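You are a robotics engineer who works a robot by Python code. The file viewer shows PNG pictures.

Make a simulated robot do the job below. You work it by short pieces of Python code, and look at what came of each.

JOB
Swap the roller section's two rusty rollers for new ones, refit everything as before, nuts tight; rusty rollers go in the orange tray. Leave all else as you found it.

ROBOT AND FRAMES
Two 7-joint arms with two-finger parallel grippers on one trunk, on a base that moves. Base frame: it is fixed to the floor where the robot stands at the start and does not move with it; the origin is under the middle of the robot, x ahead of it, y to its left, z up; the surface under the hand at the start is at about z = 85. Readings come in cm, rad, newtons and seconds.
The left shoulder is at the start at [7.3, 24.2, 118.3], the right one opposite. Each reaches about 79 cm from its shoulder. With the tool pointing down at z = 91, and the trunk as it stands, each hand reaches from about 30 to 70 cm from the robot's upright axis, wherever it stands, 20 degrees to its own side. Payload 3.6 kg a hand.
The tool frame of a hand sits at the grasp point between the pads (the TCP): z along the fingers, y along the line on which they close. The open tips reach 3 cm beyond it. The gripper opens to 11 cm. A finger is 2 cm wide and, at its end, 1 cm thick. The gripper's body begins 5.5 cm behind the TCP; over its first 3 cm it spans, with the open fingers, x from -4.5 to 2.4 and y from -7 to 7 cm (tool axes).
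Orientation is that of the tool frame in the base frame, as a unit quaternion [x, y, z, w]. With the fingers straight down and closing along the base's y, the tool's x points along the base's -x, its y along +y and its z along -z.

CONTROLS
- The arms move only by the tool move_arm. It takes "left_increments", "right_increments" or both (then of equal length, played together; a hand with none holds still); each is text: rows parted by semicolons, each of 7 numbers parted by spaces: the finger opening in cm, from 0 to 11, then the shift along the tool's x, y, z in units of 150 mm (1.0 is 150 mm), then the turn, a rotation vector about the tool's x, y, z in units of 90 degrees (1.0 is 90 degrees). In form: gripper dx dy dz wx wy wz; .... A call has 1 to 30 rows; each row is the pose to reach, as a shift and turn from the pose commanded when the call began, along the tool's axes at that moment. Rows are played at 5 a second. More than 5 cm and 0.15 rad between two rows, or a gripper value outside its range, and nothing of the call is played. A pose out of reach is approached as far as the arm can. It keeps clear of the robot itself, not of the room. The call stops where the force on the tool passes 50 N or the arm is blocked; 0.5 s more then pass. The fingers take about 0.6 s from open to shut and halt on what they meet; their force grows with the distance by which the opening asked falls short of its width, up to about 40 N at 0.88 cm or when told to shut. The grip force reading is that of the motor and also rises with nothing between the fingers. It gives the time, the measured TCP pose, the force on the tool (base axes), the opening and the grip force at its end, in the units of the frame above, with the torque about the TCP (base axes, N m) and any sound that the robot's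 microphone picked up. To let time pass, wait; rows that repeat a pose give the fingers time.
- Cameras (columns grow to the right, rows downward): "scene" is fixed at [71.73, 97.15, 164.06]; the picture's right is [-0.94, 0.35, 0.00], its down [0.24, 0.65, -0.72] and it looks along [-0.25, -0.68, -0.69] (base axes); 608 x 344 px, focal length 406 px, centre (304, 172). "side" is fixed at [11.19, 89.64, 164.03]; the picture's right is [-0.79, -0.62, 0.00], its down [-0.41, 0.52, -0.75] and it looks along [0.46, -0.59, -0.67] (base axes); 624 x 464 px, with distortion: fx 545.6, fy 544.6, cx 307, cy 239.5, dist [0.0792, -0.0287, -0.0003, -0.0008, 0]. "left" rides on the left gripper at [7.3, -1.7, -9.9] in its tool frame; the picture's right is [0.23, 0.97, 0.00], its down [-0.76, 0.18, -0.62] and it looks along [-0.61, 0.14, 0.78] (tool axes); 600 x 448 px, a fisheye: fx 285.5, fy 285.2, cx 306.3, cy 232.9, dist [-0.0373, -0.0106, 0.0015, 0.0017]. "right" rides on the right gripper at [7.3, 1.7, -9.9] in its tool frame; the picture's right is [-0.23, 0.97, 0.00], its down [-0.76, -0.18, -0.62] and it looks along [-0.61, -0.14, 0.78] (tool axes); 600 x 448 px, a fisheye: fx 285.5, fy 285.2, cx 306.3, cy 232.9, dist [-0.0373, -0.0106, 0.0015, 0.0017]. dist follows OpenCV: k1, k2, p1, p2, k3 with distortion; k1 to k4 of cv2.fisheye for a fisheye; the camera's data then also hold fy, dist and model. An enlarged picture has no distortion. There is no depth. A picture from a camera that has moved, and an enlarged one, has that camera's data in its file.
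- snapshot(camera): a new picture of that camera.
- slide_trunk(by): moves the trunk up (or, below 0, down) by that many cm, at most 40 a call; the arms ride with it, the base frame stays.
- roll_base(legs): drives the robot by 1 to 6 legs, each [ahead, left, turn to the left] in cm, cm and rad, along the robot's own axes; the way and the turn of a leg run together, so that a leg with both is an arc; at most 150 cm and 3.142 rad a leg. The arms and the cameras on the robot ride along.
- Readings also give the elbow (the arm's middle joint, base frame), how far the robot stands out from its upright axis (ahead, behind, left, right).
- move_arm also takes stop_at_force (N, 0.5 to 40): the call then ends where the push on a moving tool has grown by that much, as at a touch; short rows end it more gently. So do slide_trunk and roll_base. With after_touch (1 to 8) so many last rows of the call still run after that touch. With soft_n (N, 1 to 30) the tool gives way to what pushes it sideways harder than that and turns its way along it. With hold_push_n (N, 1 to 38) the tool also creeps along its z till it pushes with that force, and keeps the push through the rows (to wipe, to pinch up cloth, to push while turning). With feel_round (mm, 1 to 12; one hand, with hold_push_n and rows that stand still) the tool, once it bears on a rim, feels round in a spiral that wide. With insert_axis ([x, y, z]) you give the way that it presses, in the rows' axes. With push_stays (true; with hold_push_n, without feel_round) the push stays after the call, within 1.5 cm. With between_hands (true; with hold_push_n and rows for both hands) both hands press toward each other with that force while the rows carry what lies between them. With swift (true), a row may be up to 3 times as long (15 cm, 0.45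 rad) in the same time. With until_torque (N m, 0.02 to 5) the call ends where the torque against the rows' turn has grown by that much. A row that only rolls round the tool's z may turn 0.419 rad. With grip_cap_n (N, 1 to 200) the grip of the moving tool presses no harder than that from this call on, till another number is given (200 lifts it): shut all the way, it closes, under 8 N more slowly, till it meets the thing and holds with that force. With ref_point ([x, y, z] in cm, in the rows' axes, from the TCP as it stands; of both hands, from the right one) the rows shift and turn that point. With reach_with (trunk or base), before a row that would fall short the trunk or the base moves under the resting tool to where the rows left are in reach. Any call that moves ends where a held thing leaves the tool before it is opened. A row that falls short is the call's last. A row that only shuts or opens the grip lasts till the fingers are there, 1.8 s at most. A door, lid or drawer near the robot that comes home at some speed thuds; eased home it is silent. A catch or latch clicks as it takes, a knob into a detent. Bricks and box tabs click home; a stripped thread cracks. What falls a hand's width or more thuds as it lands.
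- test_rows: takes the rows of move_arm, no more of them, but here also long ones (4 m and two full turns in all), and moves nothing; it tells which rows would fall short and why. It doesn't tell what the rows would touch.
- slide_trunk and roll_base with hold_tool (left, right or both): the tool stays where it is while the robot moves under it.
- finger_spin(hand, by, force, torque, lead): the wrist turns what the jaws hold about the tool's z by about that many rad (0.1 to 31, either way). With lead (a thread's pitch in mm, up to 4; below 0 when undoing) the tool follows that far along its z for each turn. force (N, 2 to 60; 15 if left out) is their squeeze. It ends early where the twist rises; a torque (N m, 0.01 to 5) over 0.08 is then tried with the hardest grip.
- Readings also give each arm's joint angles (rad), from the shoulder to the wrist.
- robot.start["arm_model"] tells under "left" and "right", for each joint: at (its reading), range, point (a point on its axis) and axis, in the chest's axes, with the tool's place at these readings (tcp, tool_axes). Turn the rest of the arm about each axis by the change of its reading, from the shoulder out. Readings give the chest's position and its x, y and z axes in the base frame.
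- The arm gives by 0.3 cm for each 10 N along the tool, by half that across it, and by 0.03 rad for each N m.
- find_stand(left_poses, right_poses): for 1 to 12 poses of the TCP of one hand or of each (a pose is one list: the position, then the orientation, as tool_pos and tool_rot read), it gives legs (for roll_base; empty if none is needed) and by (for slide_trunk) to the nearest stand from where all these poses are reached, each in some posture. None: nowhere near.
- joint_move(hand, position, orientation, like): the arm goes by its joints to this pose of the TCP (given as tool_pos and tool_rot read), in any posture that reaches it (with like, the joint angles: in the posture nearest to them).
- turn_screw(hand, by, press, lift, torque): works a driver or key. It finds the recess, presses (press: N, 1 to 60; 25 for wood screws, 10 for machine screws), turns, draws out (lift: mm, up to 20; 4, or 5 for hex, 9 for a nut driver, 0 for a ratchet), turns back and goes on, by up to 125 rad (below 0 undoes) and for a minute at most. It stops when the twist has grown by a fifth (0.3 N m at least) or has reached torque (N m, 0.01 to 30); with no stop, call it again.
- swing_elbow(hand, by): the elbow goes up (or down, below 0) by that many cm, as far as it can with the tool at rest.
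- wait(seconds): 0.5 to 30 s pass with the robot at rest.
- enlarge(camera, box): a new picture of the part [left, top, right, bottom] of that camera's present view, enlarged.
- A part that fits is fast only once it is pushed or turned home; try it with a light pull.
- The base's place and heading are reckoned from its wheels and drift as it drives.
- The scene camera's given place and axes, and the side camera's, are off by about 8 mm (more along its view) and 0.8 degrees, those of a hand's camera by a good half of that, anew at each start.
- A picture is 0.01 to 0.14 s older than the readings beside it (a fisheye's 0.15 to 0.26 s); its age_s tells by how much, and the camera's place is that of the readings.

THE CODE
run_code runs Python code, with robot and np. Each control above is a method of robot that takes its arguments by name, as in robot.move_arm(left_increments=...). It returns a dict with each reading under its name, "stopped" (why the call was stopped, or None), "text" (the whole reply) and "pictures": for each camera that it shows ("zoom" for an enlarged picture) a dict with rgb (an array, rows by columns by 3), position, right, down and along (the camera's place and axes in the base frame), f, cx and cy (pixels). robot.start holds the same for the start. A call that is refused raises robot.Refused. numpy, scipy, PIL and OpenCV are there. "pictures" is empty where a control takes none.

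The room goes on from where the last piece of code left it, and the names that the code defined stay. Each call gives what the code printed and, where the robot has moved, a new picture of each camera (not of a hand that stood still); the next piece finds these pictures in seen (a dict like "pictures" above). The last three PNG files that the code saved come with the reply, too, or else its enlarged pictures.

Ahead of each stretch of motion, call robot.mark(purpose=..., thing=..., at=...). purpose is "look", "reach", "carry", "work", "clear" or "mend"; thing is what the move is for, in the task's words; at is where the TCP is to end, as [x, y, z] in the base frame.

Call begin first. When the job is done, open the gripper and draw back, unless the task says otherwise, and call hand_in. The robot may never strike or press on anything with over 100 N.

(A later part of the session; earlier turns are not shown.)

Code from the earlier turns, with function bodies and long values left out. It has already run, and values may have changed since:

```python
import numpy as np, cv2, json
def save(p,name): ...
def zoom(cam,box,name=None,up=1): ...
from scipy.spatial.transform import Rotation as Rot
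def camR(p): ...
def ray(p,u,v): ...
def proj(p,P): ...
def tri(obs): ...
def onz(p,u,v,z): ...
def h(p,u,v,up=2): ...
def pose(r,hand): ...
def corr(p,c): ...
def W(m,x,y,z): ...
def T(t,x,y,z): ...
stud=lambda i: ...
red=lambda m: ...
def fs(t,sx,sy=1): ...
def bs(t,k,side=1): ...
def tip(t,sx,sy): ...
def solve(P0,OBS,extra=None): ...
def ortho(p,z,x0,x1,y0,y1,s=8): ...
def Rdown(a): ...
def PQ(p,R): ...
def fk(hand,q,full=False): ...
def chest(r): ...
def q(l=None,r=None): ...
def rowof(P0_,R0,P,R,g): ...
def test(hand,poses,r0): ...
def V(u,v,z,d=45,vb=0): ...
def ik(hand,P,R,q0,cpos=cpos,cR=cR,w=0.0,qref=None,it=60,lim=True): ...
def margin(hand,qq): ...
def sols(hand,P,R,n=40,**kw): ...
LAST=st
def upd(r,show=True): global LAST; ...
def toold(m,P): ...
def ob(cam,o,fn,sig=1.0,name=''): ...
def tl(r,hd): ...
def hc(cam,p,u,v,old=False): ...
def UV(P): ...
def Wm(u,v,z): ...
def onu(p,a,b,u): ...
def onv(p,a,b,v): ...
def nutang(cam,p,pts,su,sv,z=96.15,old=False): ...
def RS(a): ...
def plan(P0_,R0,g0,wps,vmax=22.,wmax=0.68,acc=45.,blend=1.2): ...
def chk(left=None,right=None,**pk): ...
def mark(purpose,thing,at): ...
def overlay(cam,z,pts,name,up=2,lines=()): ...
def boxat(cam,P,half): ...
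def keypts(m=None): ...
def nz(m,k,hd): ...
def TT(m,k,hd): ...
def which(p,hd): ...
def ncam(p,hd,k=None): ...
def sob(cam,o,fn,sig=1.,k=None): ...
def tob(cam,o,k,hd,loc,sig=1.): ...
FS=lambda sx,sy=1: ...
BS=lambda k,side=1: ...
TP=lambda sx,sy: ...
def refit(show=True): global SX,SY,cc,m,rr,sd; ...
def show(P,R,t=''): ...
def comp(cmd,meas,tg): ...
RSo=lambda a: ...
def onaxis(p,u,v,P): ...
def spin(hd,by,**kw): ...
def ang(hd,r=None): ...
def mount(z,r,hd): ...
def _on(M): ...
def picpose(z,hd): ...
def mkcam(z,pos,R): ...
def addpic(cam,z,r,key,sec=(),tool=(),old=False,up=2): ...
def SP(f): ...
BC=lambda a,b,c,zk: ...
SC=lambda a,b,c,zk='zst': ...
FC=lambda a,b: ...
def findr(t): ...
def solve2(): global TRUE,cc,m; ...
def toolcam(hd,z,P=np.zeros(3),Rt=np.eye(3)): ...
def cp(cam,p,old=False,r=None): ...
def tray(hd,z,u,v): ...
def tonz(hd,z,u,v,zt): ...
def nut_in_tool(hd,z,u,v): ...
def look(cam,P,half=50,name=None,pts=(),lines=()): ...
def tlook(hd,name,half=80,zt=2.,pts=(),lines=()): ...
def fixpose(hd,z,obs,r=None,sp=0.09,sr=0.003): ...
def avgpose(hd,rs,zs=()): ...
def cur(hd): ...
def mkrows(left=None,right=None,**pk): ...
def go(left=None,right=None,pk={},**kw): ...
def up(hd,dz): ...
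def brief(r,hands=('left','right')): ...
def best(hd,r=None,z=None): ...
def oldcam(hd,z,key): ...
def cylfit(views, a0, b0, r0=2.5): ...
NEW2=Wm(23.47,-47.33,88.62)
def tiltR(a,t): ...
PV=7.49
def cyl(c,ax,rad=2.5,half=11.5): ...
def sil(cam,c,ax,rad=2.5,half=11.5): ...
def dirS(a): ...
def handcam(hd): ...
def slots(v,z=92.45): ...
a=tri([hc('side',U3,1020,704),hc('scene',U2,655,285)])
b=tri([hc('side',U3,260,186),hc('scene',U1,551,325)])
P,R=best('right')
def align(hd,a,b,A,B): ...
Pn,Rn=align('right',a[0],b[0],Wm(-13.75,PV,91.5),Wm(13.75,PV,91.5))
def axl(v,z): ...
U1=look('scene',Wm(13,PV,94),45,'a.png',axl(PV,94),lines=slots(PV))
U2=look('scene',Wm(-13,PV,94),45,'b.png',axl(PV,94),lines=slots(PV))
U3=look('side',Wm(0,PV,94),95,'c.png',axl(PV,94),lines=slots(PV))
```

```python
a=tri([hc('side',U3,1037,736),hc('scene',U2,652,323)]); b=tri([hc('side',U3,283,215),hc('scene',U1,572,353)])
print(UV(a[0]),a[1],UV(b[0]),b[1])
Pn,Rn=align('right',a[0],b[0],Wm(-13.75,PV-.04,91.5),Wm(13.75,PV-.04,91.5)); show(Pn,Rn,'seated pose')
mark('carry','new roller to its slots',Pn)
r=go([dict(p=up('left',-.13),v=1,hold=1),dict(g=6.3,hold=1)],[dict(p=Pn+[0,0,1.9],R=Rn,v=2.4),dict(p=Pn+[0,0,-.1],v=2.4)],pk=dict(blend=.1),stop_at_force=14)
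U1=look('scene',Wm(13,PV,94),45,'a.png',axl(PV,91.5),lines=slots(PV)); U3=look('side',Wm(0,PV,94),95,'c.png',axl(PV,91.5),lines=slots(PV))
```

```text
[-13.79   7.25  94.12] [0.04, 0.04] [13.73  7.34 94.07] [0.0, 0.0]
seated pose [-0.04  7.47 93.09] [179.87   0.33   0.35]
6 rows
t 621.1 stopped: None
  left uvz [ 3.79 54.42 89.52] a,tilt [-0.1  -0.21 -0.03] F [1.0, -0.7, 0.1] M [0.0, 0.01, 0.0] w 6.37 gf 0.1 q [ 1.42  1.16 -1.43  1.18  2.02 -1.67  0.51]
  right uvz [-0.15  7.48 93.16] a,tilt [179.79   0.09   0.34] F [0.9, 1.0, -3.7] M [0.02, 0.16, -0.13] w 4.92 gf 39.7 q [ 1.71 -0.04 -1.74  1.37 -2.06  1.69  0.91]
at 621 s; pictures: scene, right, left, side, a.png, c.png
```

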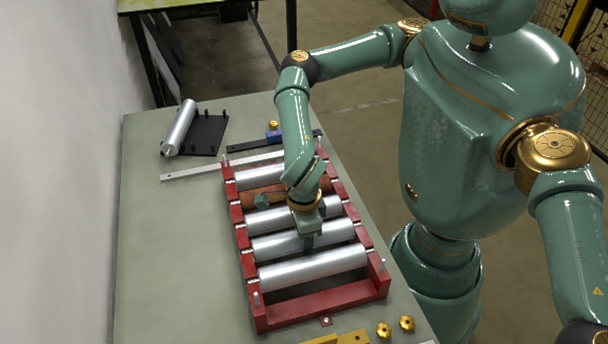

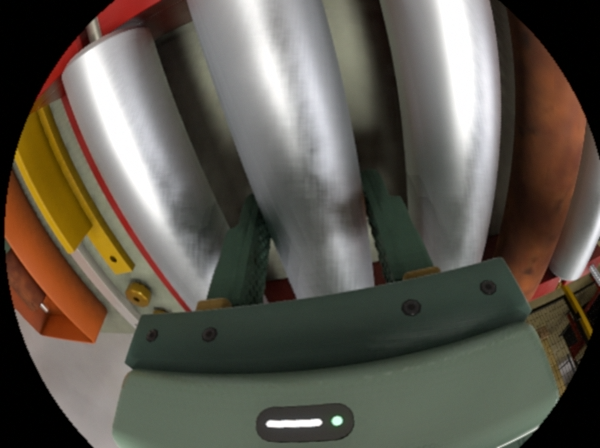

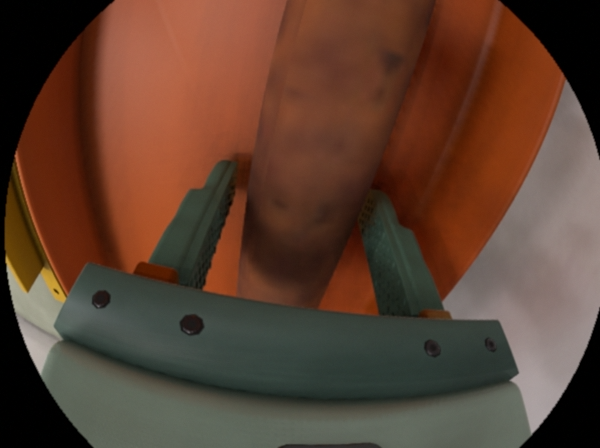

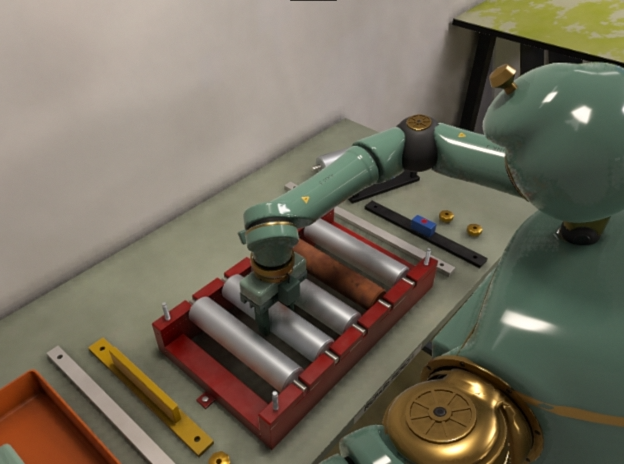

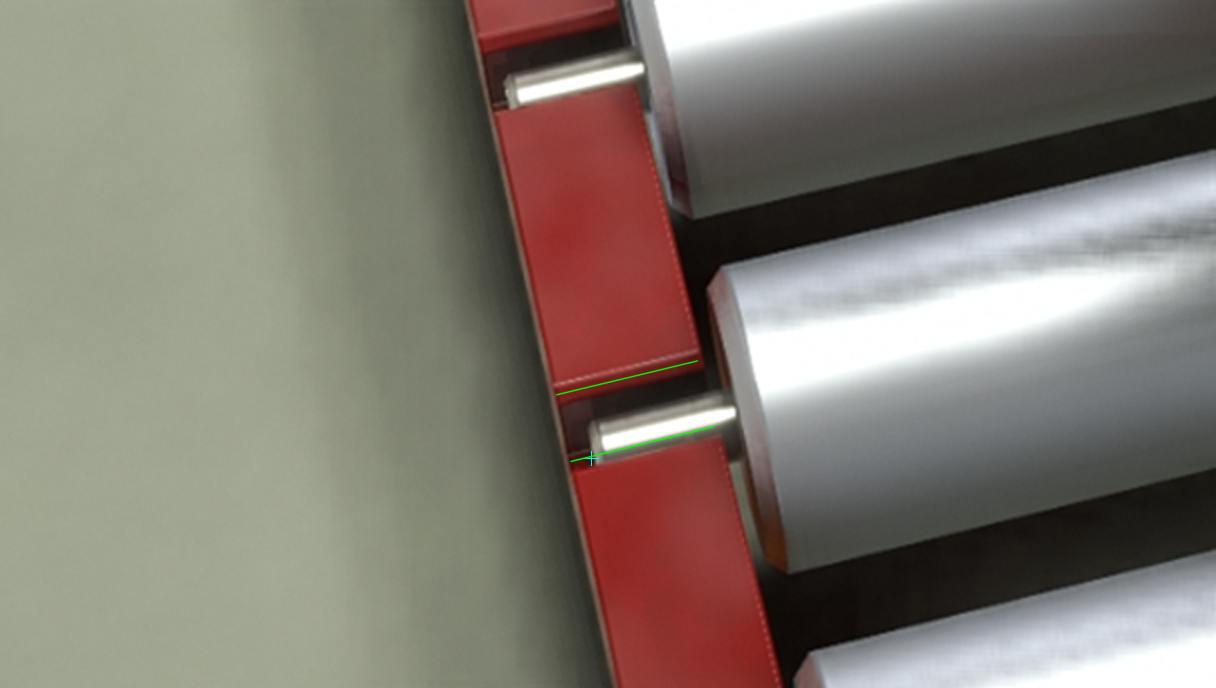

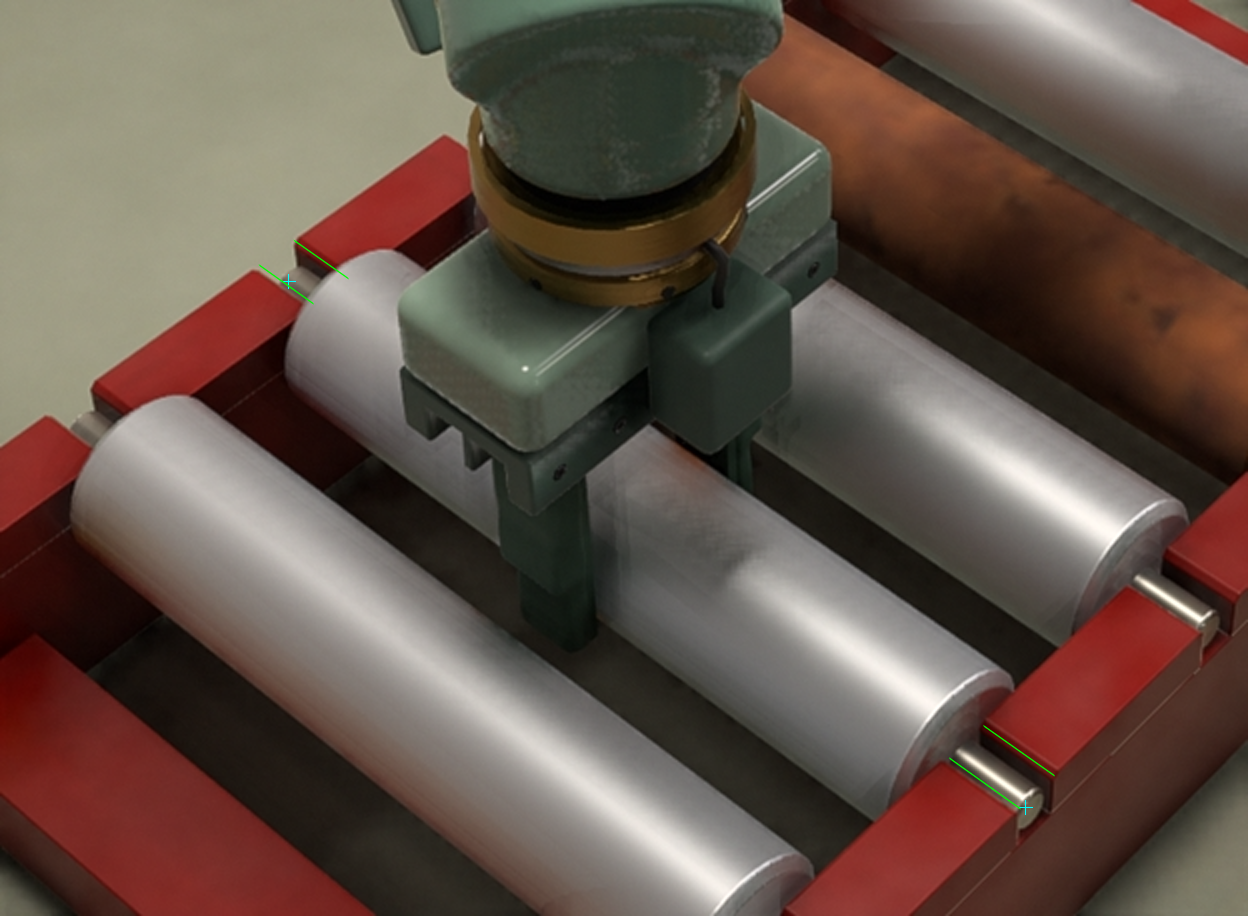

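```python
mark('clear','new roller',up('right',0))
r=go(right=[dict(g=6.0,hold=1)])
R2=tiltR(-110,-20); G2=NEW2-R2[:,2]*2.1
wl=[dict(p=up('left',5),v=10),dict(p=Wm(3,50,100.5)),dict(p=Wm(0,-PV,100.5),R=RS(0),g=6.1),dict(p=Wm(0,-PV,93.2),v=7)]
wr=[dict(p=up('right',5),v=10),dict(p=Wm(0,3,101)),dict(p=Wm(8,-28,101),R=tiltR(-145,-10)),dict(p=G2-R2[:,2]*8,R=R2,g=5.9),dict(p=G2-R2[:,2]*3.5,v=8)]
r=chk(wl,wr,blend=.9); r_=chk(right=wr+[dict(p=G2,v=5)],blend=.9)
if 'every row' in r['text']:
    mark('reach','rusty roller and new roller',wl[-1]['p'])
    r=go(wl,wr,pk=dict(blend=.9)); print(LAST['chest position'])
    U1=tlook('left','a.png',110,lines=sil(handcam('left'),Wm(0,-PV,91.5),dirS(0))); U2=tlook('right','b.png',110,zt=4,lines=sil(handcam('right'),NEW2,dirS(70)))
    U3=look('scene',NEW2,55,'c.png',[NEW2+13.8*dirS(70)],cyl(NEW2,dirS(70)))
```

```text
1 rows
t 622.5 stopped: None
  right uvz [-0.12  7.54 92.92] a,tilt [179.77   0.57   0.56] F [0.25, 0.02, -0.87] M [0.02, 0.0, 0.01] w 6.06 gf 0.1 q [ 1.71 -0.04 -1.75  1.38 -2.07  1.68  0.92]
24 rows: every row is in reach
24 rows: every row is in reach
24 rows
t 628.2 stopped: None
  left uvz [ 0.24 -7.51 92.94] a,tilt [ 0.26  0.18 -0.17] F [-0.7, -0.4, 0.5] M [-0.02, -0.02, 0.04] w 6.14 gf 0.0 q [ 1.64 -0.04 -1.66  1.34  2.06 -1.76  1.93]
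  right uvz [ 21.77 -46.89  93.7 ] a,tilt [-110.22   -1.09   19.87] F [0.7, 0.2, 0.6] M [0.01, 0.03, -0.01] w 5.96 gf 0.0 q [ 1.73  0.7  -1.91  0.73 -1.79  1.21 -1.49]
[12.73, 40.44, 118.13]
at 628 s; pictures: scene, right, left, side, a.png, b.png, c.png
```

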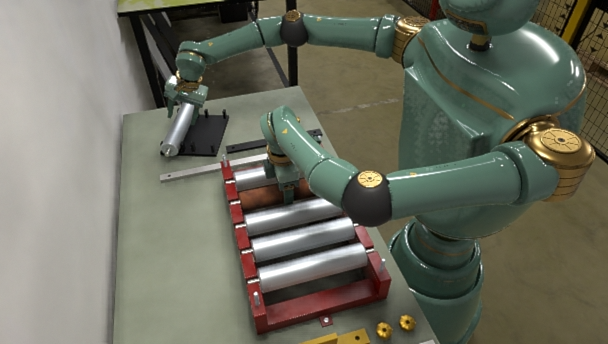

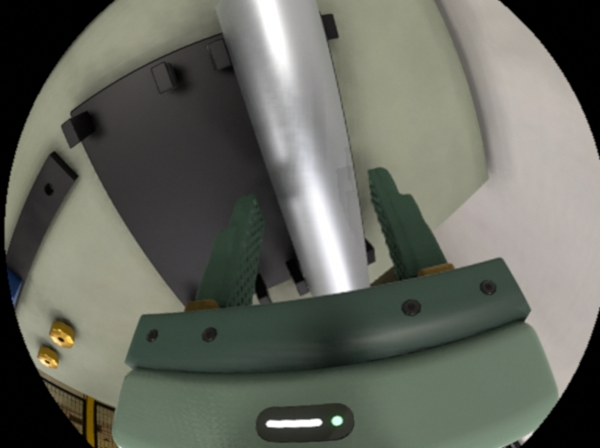

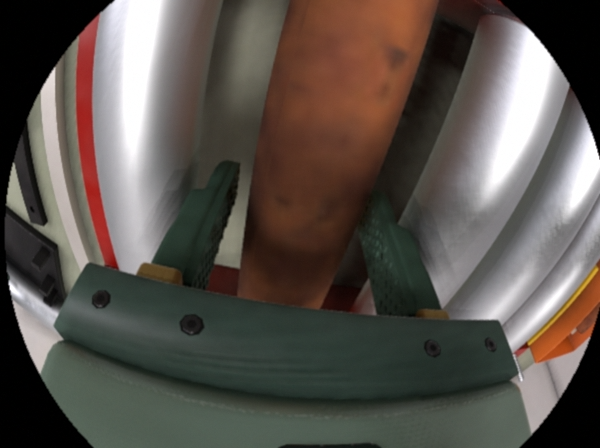

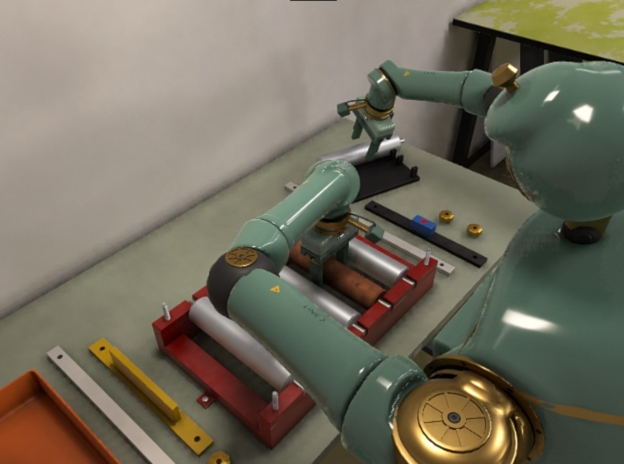

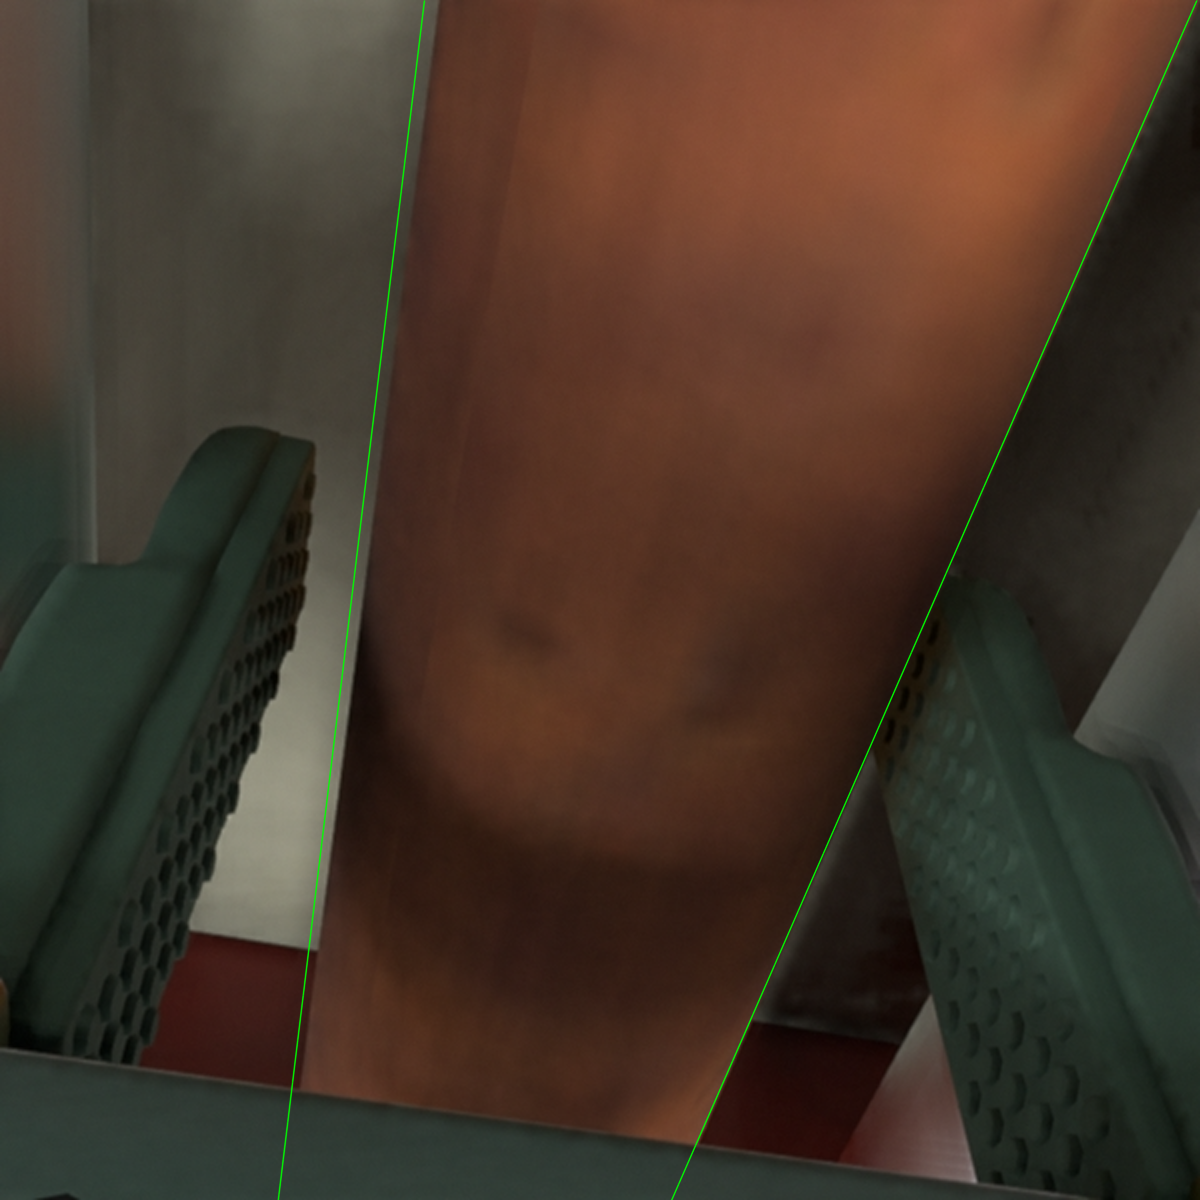

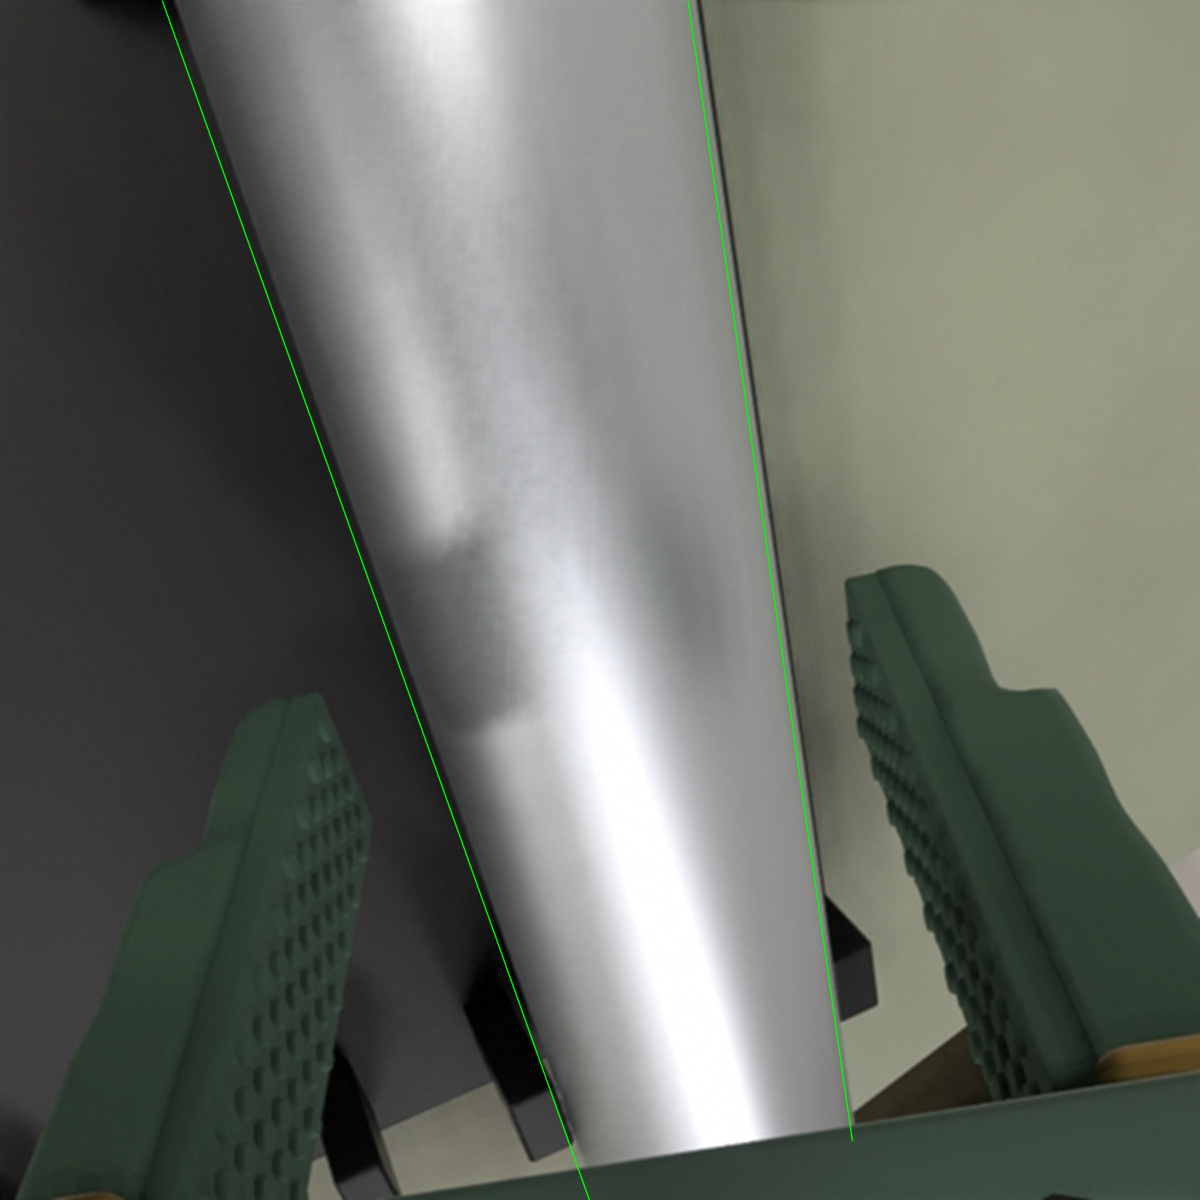

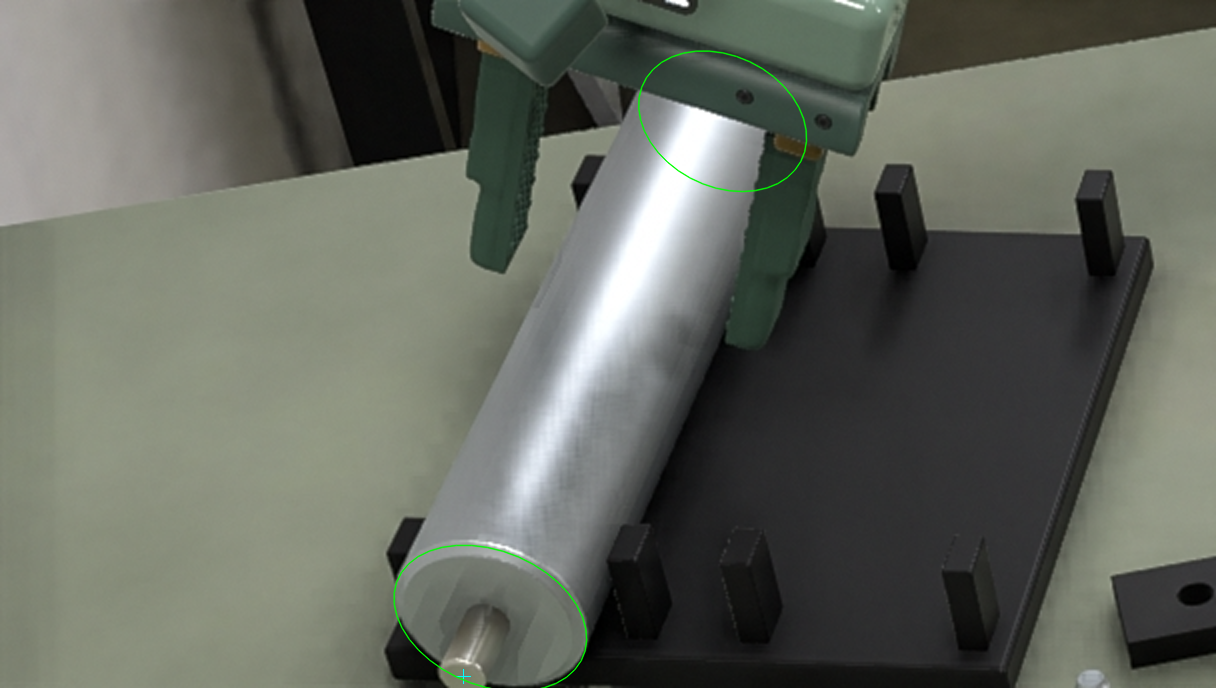

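```python
mark('reach','rusty roller and new roller',G2)
r=go([dict(p=Wm(0.1,-PV,93.15),R=RS(0),g=5.5,v=3),dict(g=0,hold=1)],[dict(p=G2+R2[:,1]*.05,R=R2,v=5)])
print(LAST['chest position']); P,R=best('right'); print('roller axis in tool',R.T@(NEW2-P))
U2=tlook('right','b.png',110,lines=sil(handcam('right'),NEW2,dirS(70)))
U3=look('scene',NEW2,45,'c.png',[NEW2+13.8*dirS(70)],cyl(NEW2,dirS(70)))
```

```text
4 rows
t 630.2 stopped: None
  left uvz [ 0.06 -7.52 93.04] a,tilt [0.1  0.17 0.21] F [0.7, 0.0, -1.0] M [0.0, 0.01, -0.02] w 4.95 gf 39.7 q [ 1.65 -0.04 -1.67  1.35  2.07 -1.77  1.94]
  right uvz [ 22.85 -47.01  90.6 ] a,tilt [-110.23   -1.11   19.86] F [1.3, 0.7, 0.3] M [0.0, 0.0, 0.02] w 5.96 gf 0.0 q [ 1.62  0.58 -1.86  0.48 -1.72  1.18 -1.62]
[12.77, 40.43, 118.13]
roller axis in tool [-0.09 -0.02  2.1 ]
at 630 s; pictures: scene, right, left, side, b.png, c.png
```

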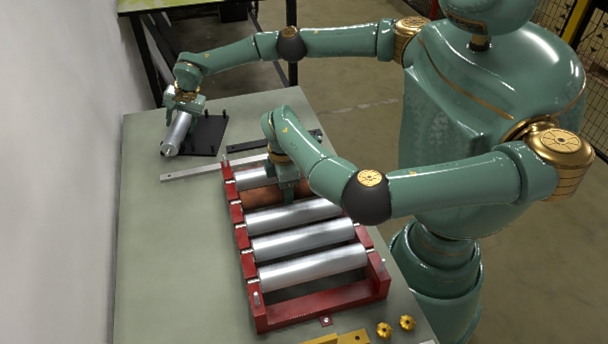

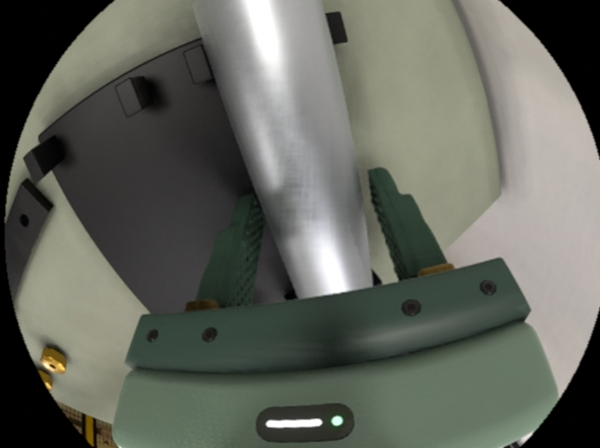

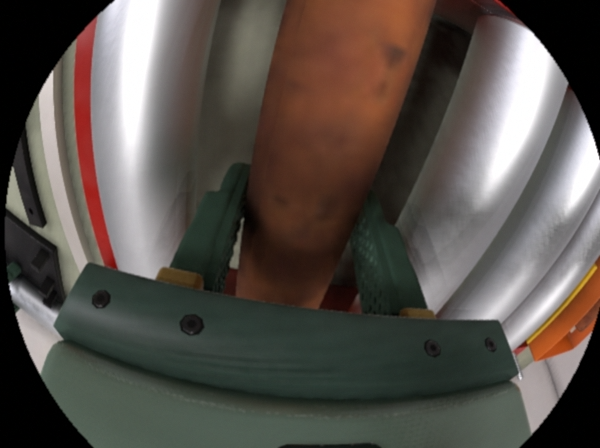

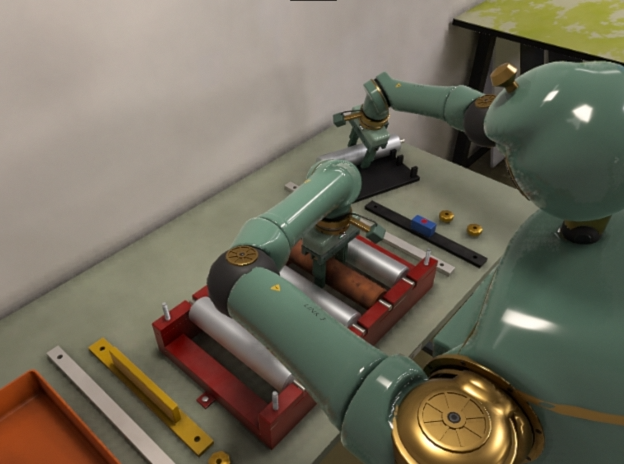

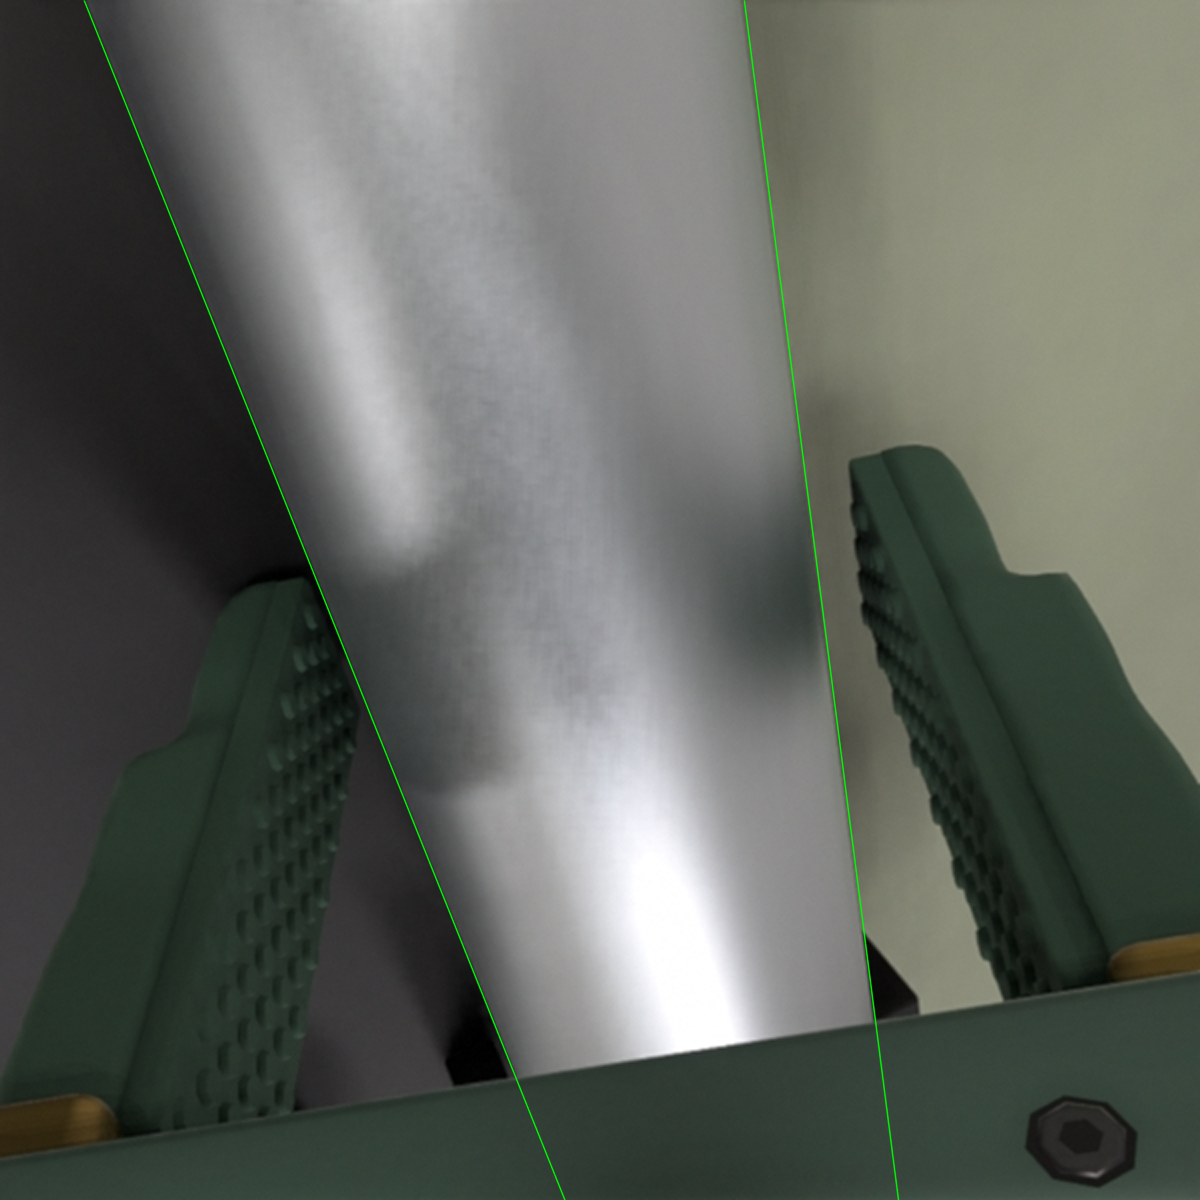

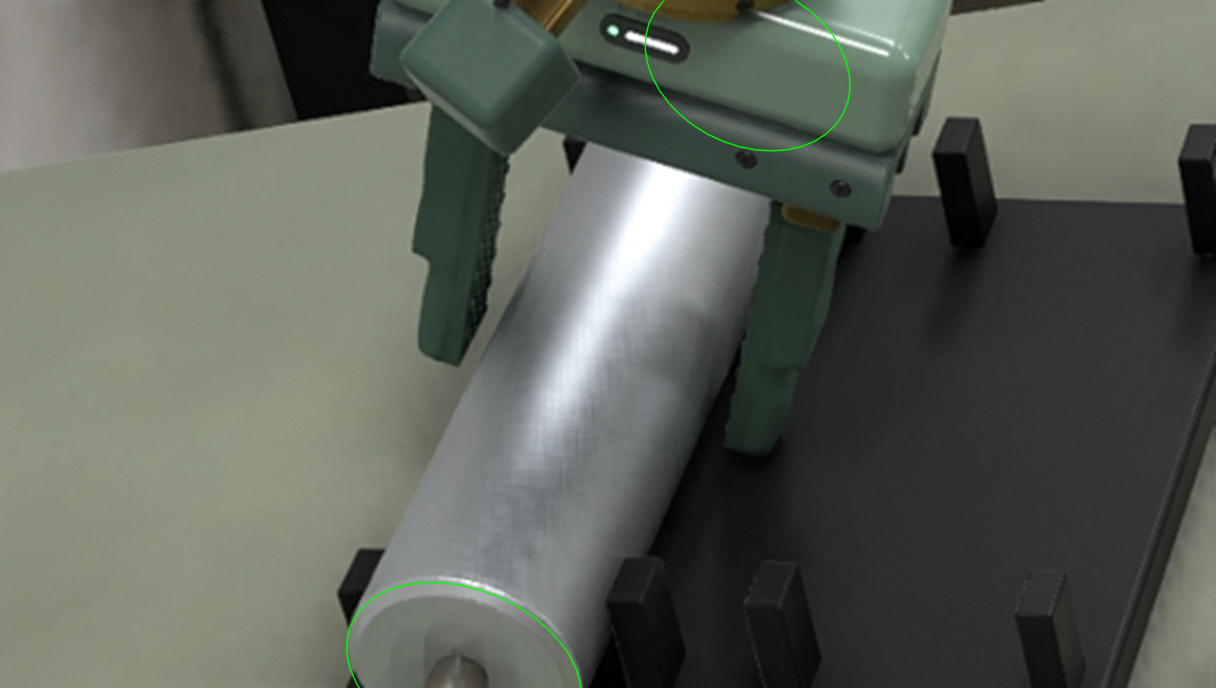

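```python
r=go(right=[dict(g=5.4,hold=1),dict(g=0,hold=1)])
mark('carry','rusty roller to the orange tray, new roller to its slots',Wm(0,-PV,97.7))
r=go([dict(p=up('left',2.5),v=4),dict(p=up('left',6.5),v=12)],[dict(p=up('right',2.5),v=4),dict(p=up('right',6),v=10)],pk=dict(blend=.3))
ok=abs(LAST['right_gripper_width']-4.93)<.15 and abs(LAST['left_gripper_width']-4.93)<.15
wl=[dict(p=Wm(0,-3,102.3)),dict(p=Wm(3.85,46.3,102.3)),dict(p=Wm(3.85,46.3,98),v=12)]
wr=[dict(p=Wm(18.5,-42.5,102),R=tiltR(-120,-17)),dict(p=Wm(0,-13,102.7),R=RS(-180)),dict(p=Wm(0,-PV,102)),dict(p=Wm(0,-PV,97.7),v=8)]
pl,n=mkrows(wl,wr,blend=.9); print([round(float(np.linalg.norm(a[0]-b[0]))) for a,b in zip(pl['left'],pl['right'])])
r=chk(wl,wr,blend=.9)
if ok and 'every row' in r['text']:
    r=go(wl,wr,pk=dict(blend=.9))
    U1=look('scene',Wm(13,-PV,94),45,'a.png',axl(-PV,95.6),lines=slots(-PV)); U2=look('scene',Wm(-13,-PV,94),45,'b.png',axl(-PV,95.6),lines=slots(-PV)); U3=look('side',Wm(0,-PV,94),85,'c.png',axl(-PV,95.6),lines=slots(-PV))
```

```text
2 rows
t 631.2 stopped: None
  right uvz [ 22.84 -46.94  90.62] a,tilt [-110.22   -1.08   19.73] F [0.02, -0.02, -0.02] M [0.01, -0.03, -0.03] w 4.89 gf 40.1 q [ 1.62  0.58 -1.86  0.47 -1.72  1.18 -1.62]
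6 rows
t 633.6 stopped: None
  left uvz [-0.06 -7.36 99.67] a,tilt [0.11 0.17 0.24] F [0.0, 0.4, -5.3] M [0.02, 0.0, -0.04] w 4.95 gf 39.5 q [ 1.79 -0.03 -1.63  1.38  2.24 -1.85  1.99]
  right uvz [ 22.91 -47.01  96.63] a,tilt [-110.29   -1.05   19.58] F [-0.8, -0.2, -5.2] M [0.05, 0.03, 0.0] w 4.89 gf 40.6 q [ 1.76  0.64 -1.9   0.6  -1.77  1.29 -1.6 ]
[46, 46, 46, 46, 45, 45, 45, 45, 45, 46, 46, 47, 49, 52, 54, 54, 54]
17 rows: every row is in reach
17 rows
t 638.1 stopped: None
  left uvz [ 4.19 46.1  97.95] a,tilt [0.04 0.17 0.15] F [0.3, -0.1, -6.0] M [0.04, -0.04, 0.0] w 4.95 gf 39.6 q [ 1.58  1.16 -1.42  1.46  2.15 -1.95  0.93]
  right uvz [-0.37 -7.56 97.73] a,tilt [-179.76    0.36    0.14] F [-0.4, 0.3, -5.3] M [-0.01, -0.01, -0.02] w 4.89 gf 40.3 q [ 1.84  0.44 -1.76  1.81 -2.02  1.69  0.85]
at 638 s; pictures: scene, right, left, side, a.png, b.png, c.png
```

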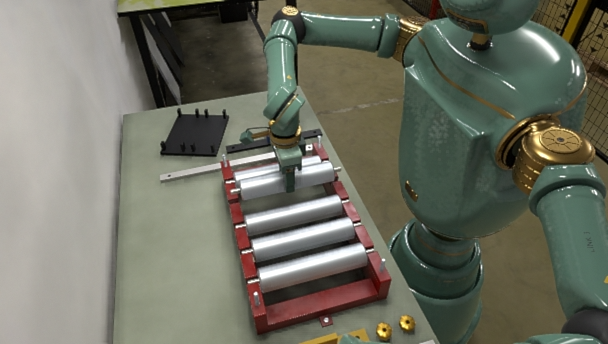

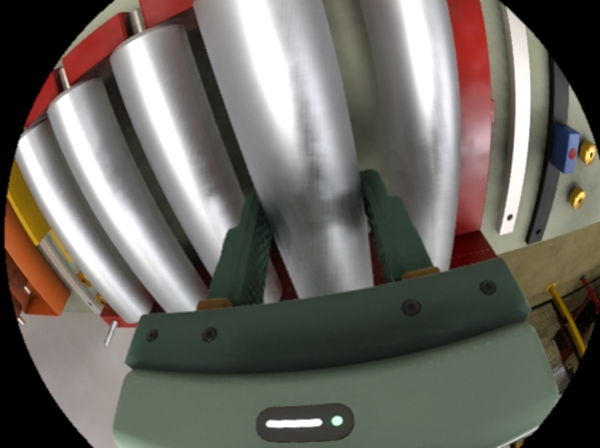

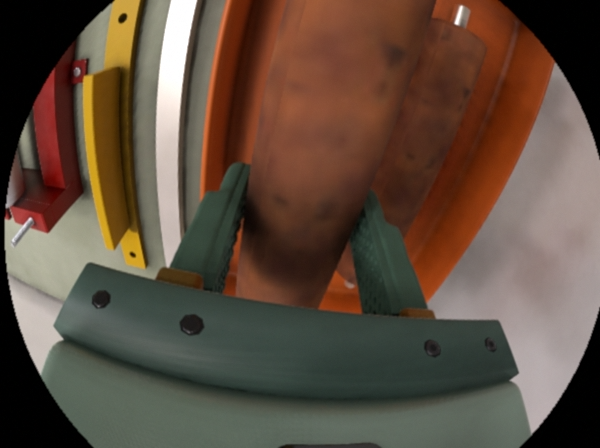

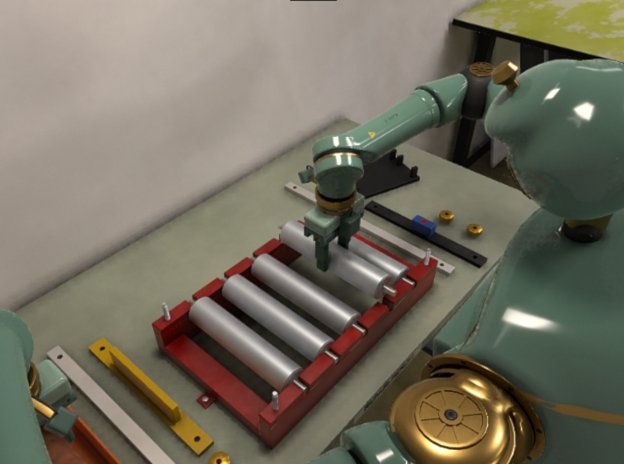

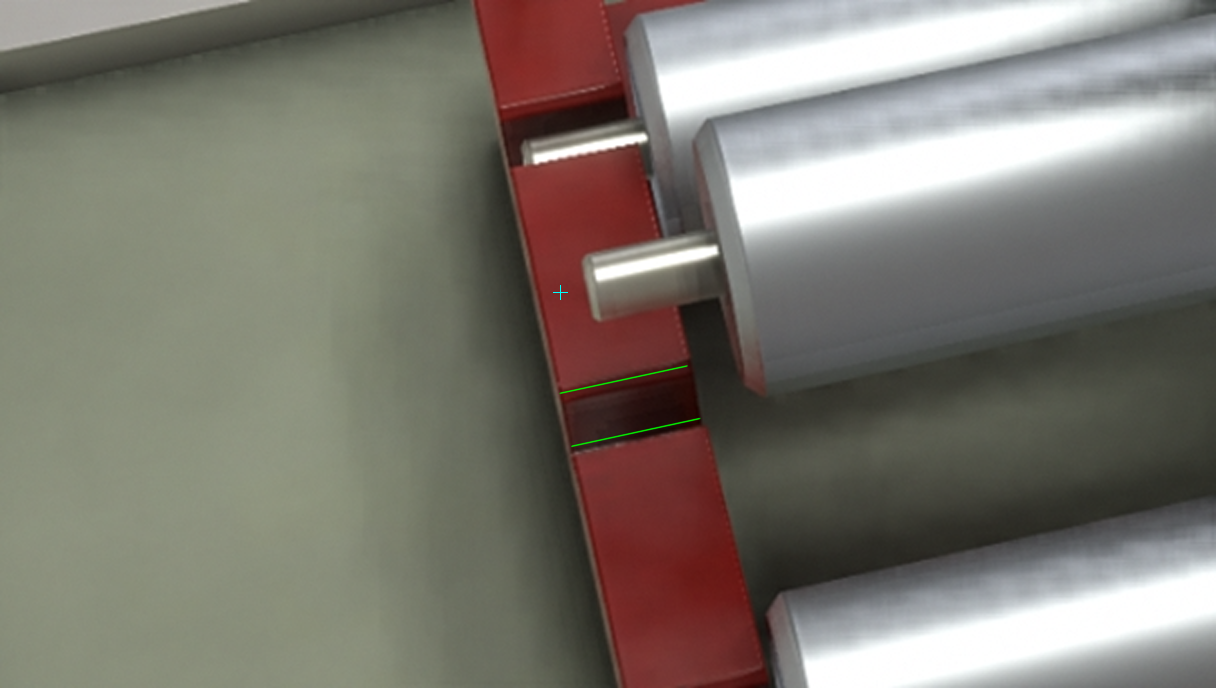

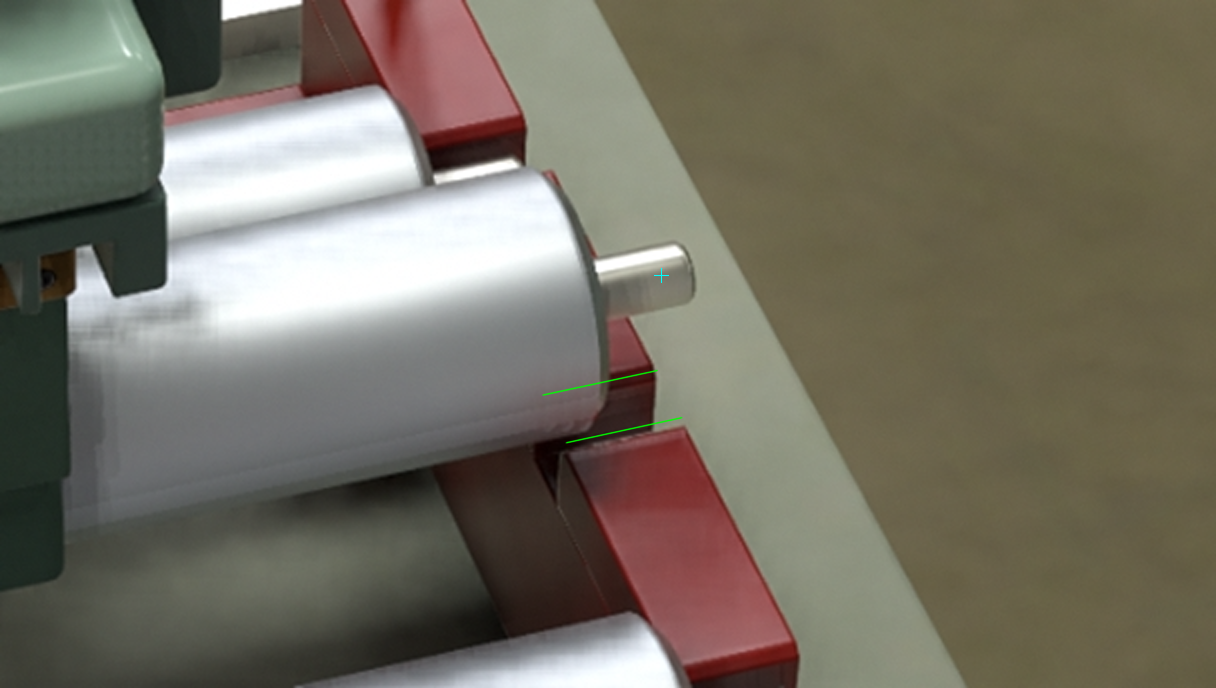

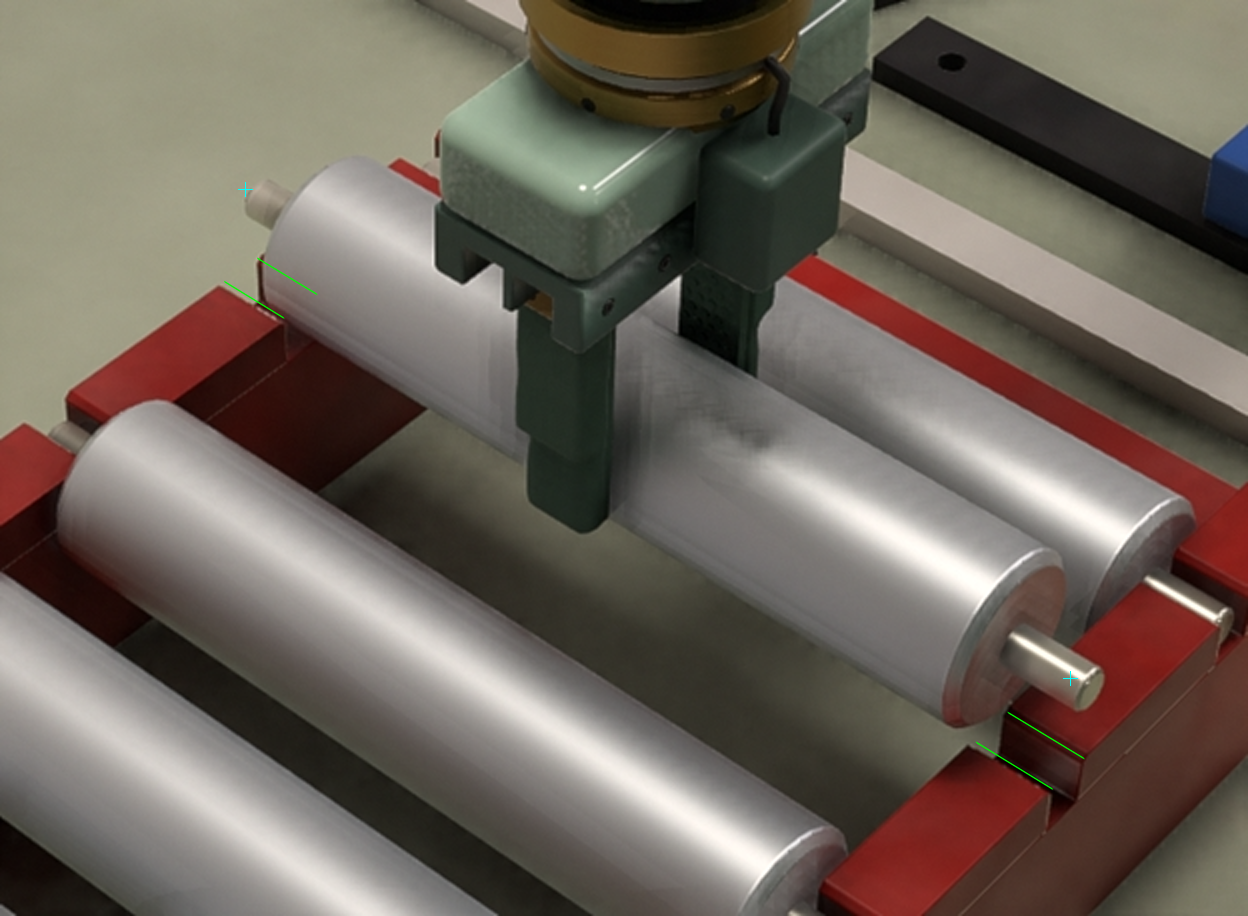

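```python
a=tri([hc('side',U3,1090,691),hc('scene',U2,685,270)]); b=tri([hc('side',U3,260,198),hc('scene',U1,591,289)])
print(UV(a[0]),a[1],UV(b[0]),b[1])
sl=robot.snapshot(camera='left')['pictures']['left']; c=toolcam('left',sl,*best('left'))
print('first rusty roller axle ends',UV(onz(c,463,8,87.9)),UV(onz(c,350,287,87.9)))
Pn,Rn=align('right',a[0],b[0],Wm(-13.75,-PV,91.5),Wm(13.75,-PV,91.5)); show(Pn,Rn,'seated pose')
v1=UV(onz(c,463,8,87.9))[1]
if v1>53:
    mark('carry','rusty roller to the orange tray, new roller to its slots',Pn)
    r=go([dict(p=Wm(3.9,46.2,91),R=RS(0),v=10),dict(p=Wm(3.9,46.2,89.5),v=3)],[dict(p=Pn+[0,0,3.5],R=Rn,v=2),dict(p=Pn+[0,0,2.4],v=2)],pk=dict(blend=.1))
    U1=look('scene',Wm(13,-PV,94),45,'a.png',axl(-PV,93.9),lines=slots(-PV)); U2=look('scene',Wm(-13,-PV,94),45,'b.png',axl(-PV,93.9),lines=slots(-PV)); U3=look('side',Wm(0,-PV,94),85,'c.png',axl(-PV,93.9),lines=slots(-PV))
```

```text
[-14.28  -7.61  95.46] [0.01, 0.01] [13.22 -7.52 95.52] [0.01, 0.01]
first rusty roller axle ends [-9.83 54.28 87.9 ] [18.03 54.28 87.9 ]
seated pose [ 0.16 -7.49 93.74] [-179.95    0.24    0.13]
7 rows
t 639.9 stopped: None
  left uvz [ 3.85 46.37 89.57] a,tilt [ 0.07 -0.18 -0.04] F [-0.1, 0.1, -6.0] M [0.01, -0.02, -0.04] w 4.95 gf 40.1 q [ 1.4   1.14 -1.41  1.42  1.97 -1.69  0.79]
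  right uvz [ 0.21 -7.53 96.13] a,tilt [-179.76    0.36    0.13] F [-1.1, 0.2, -5.4] M [-0.02, 0.01, 0.03] w 4.89 gf 39.5 q [ 1.81  0.43 -1.77  1.78 -2.04  1.67  0.85]
at 640 s; pictures: scene, right, left, side, a.png, b.png, c.png
```

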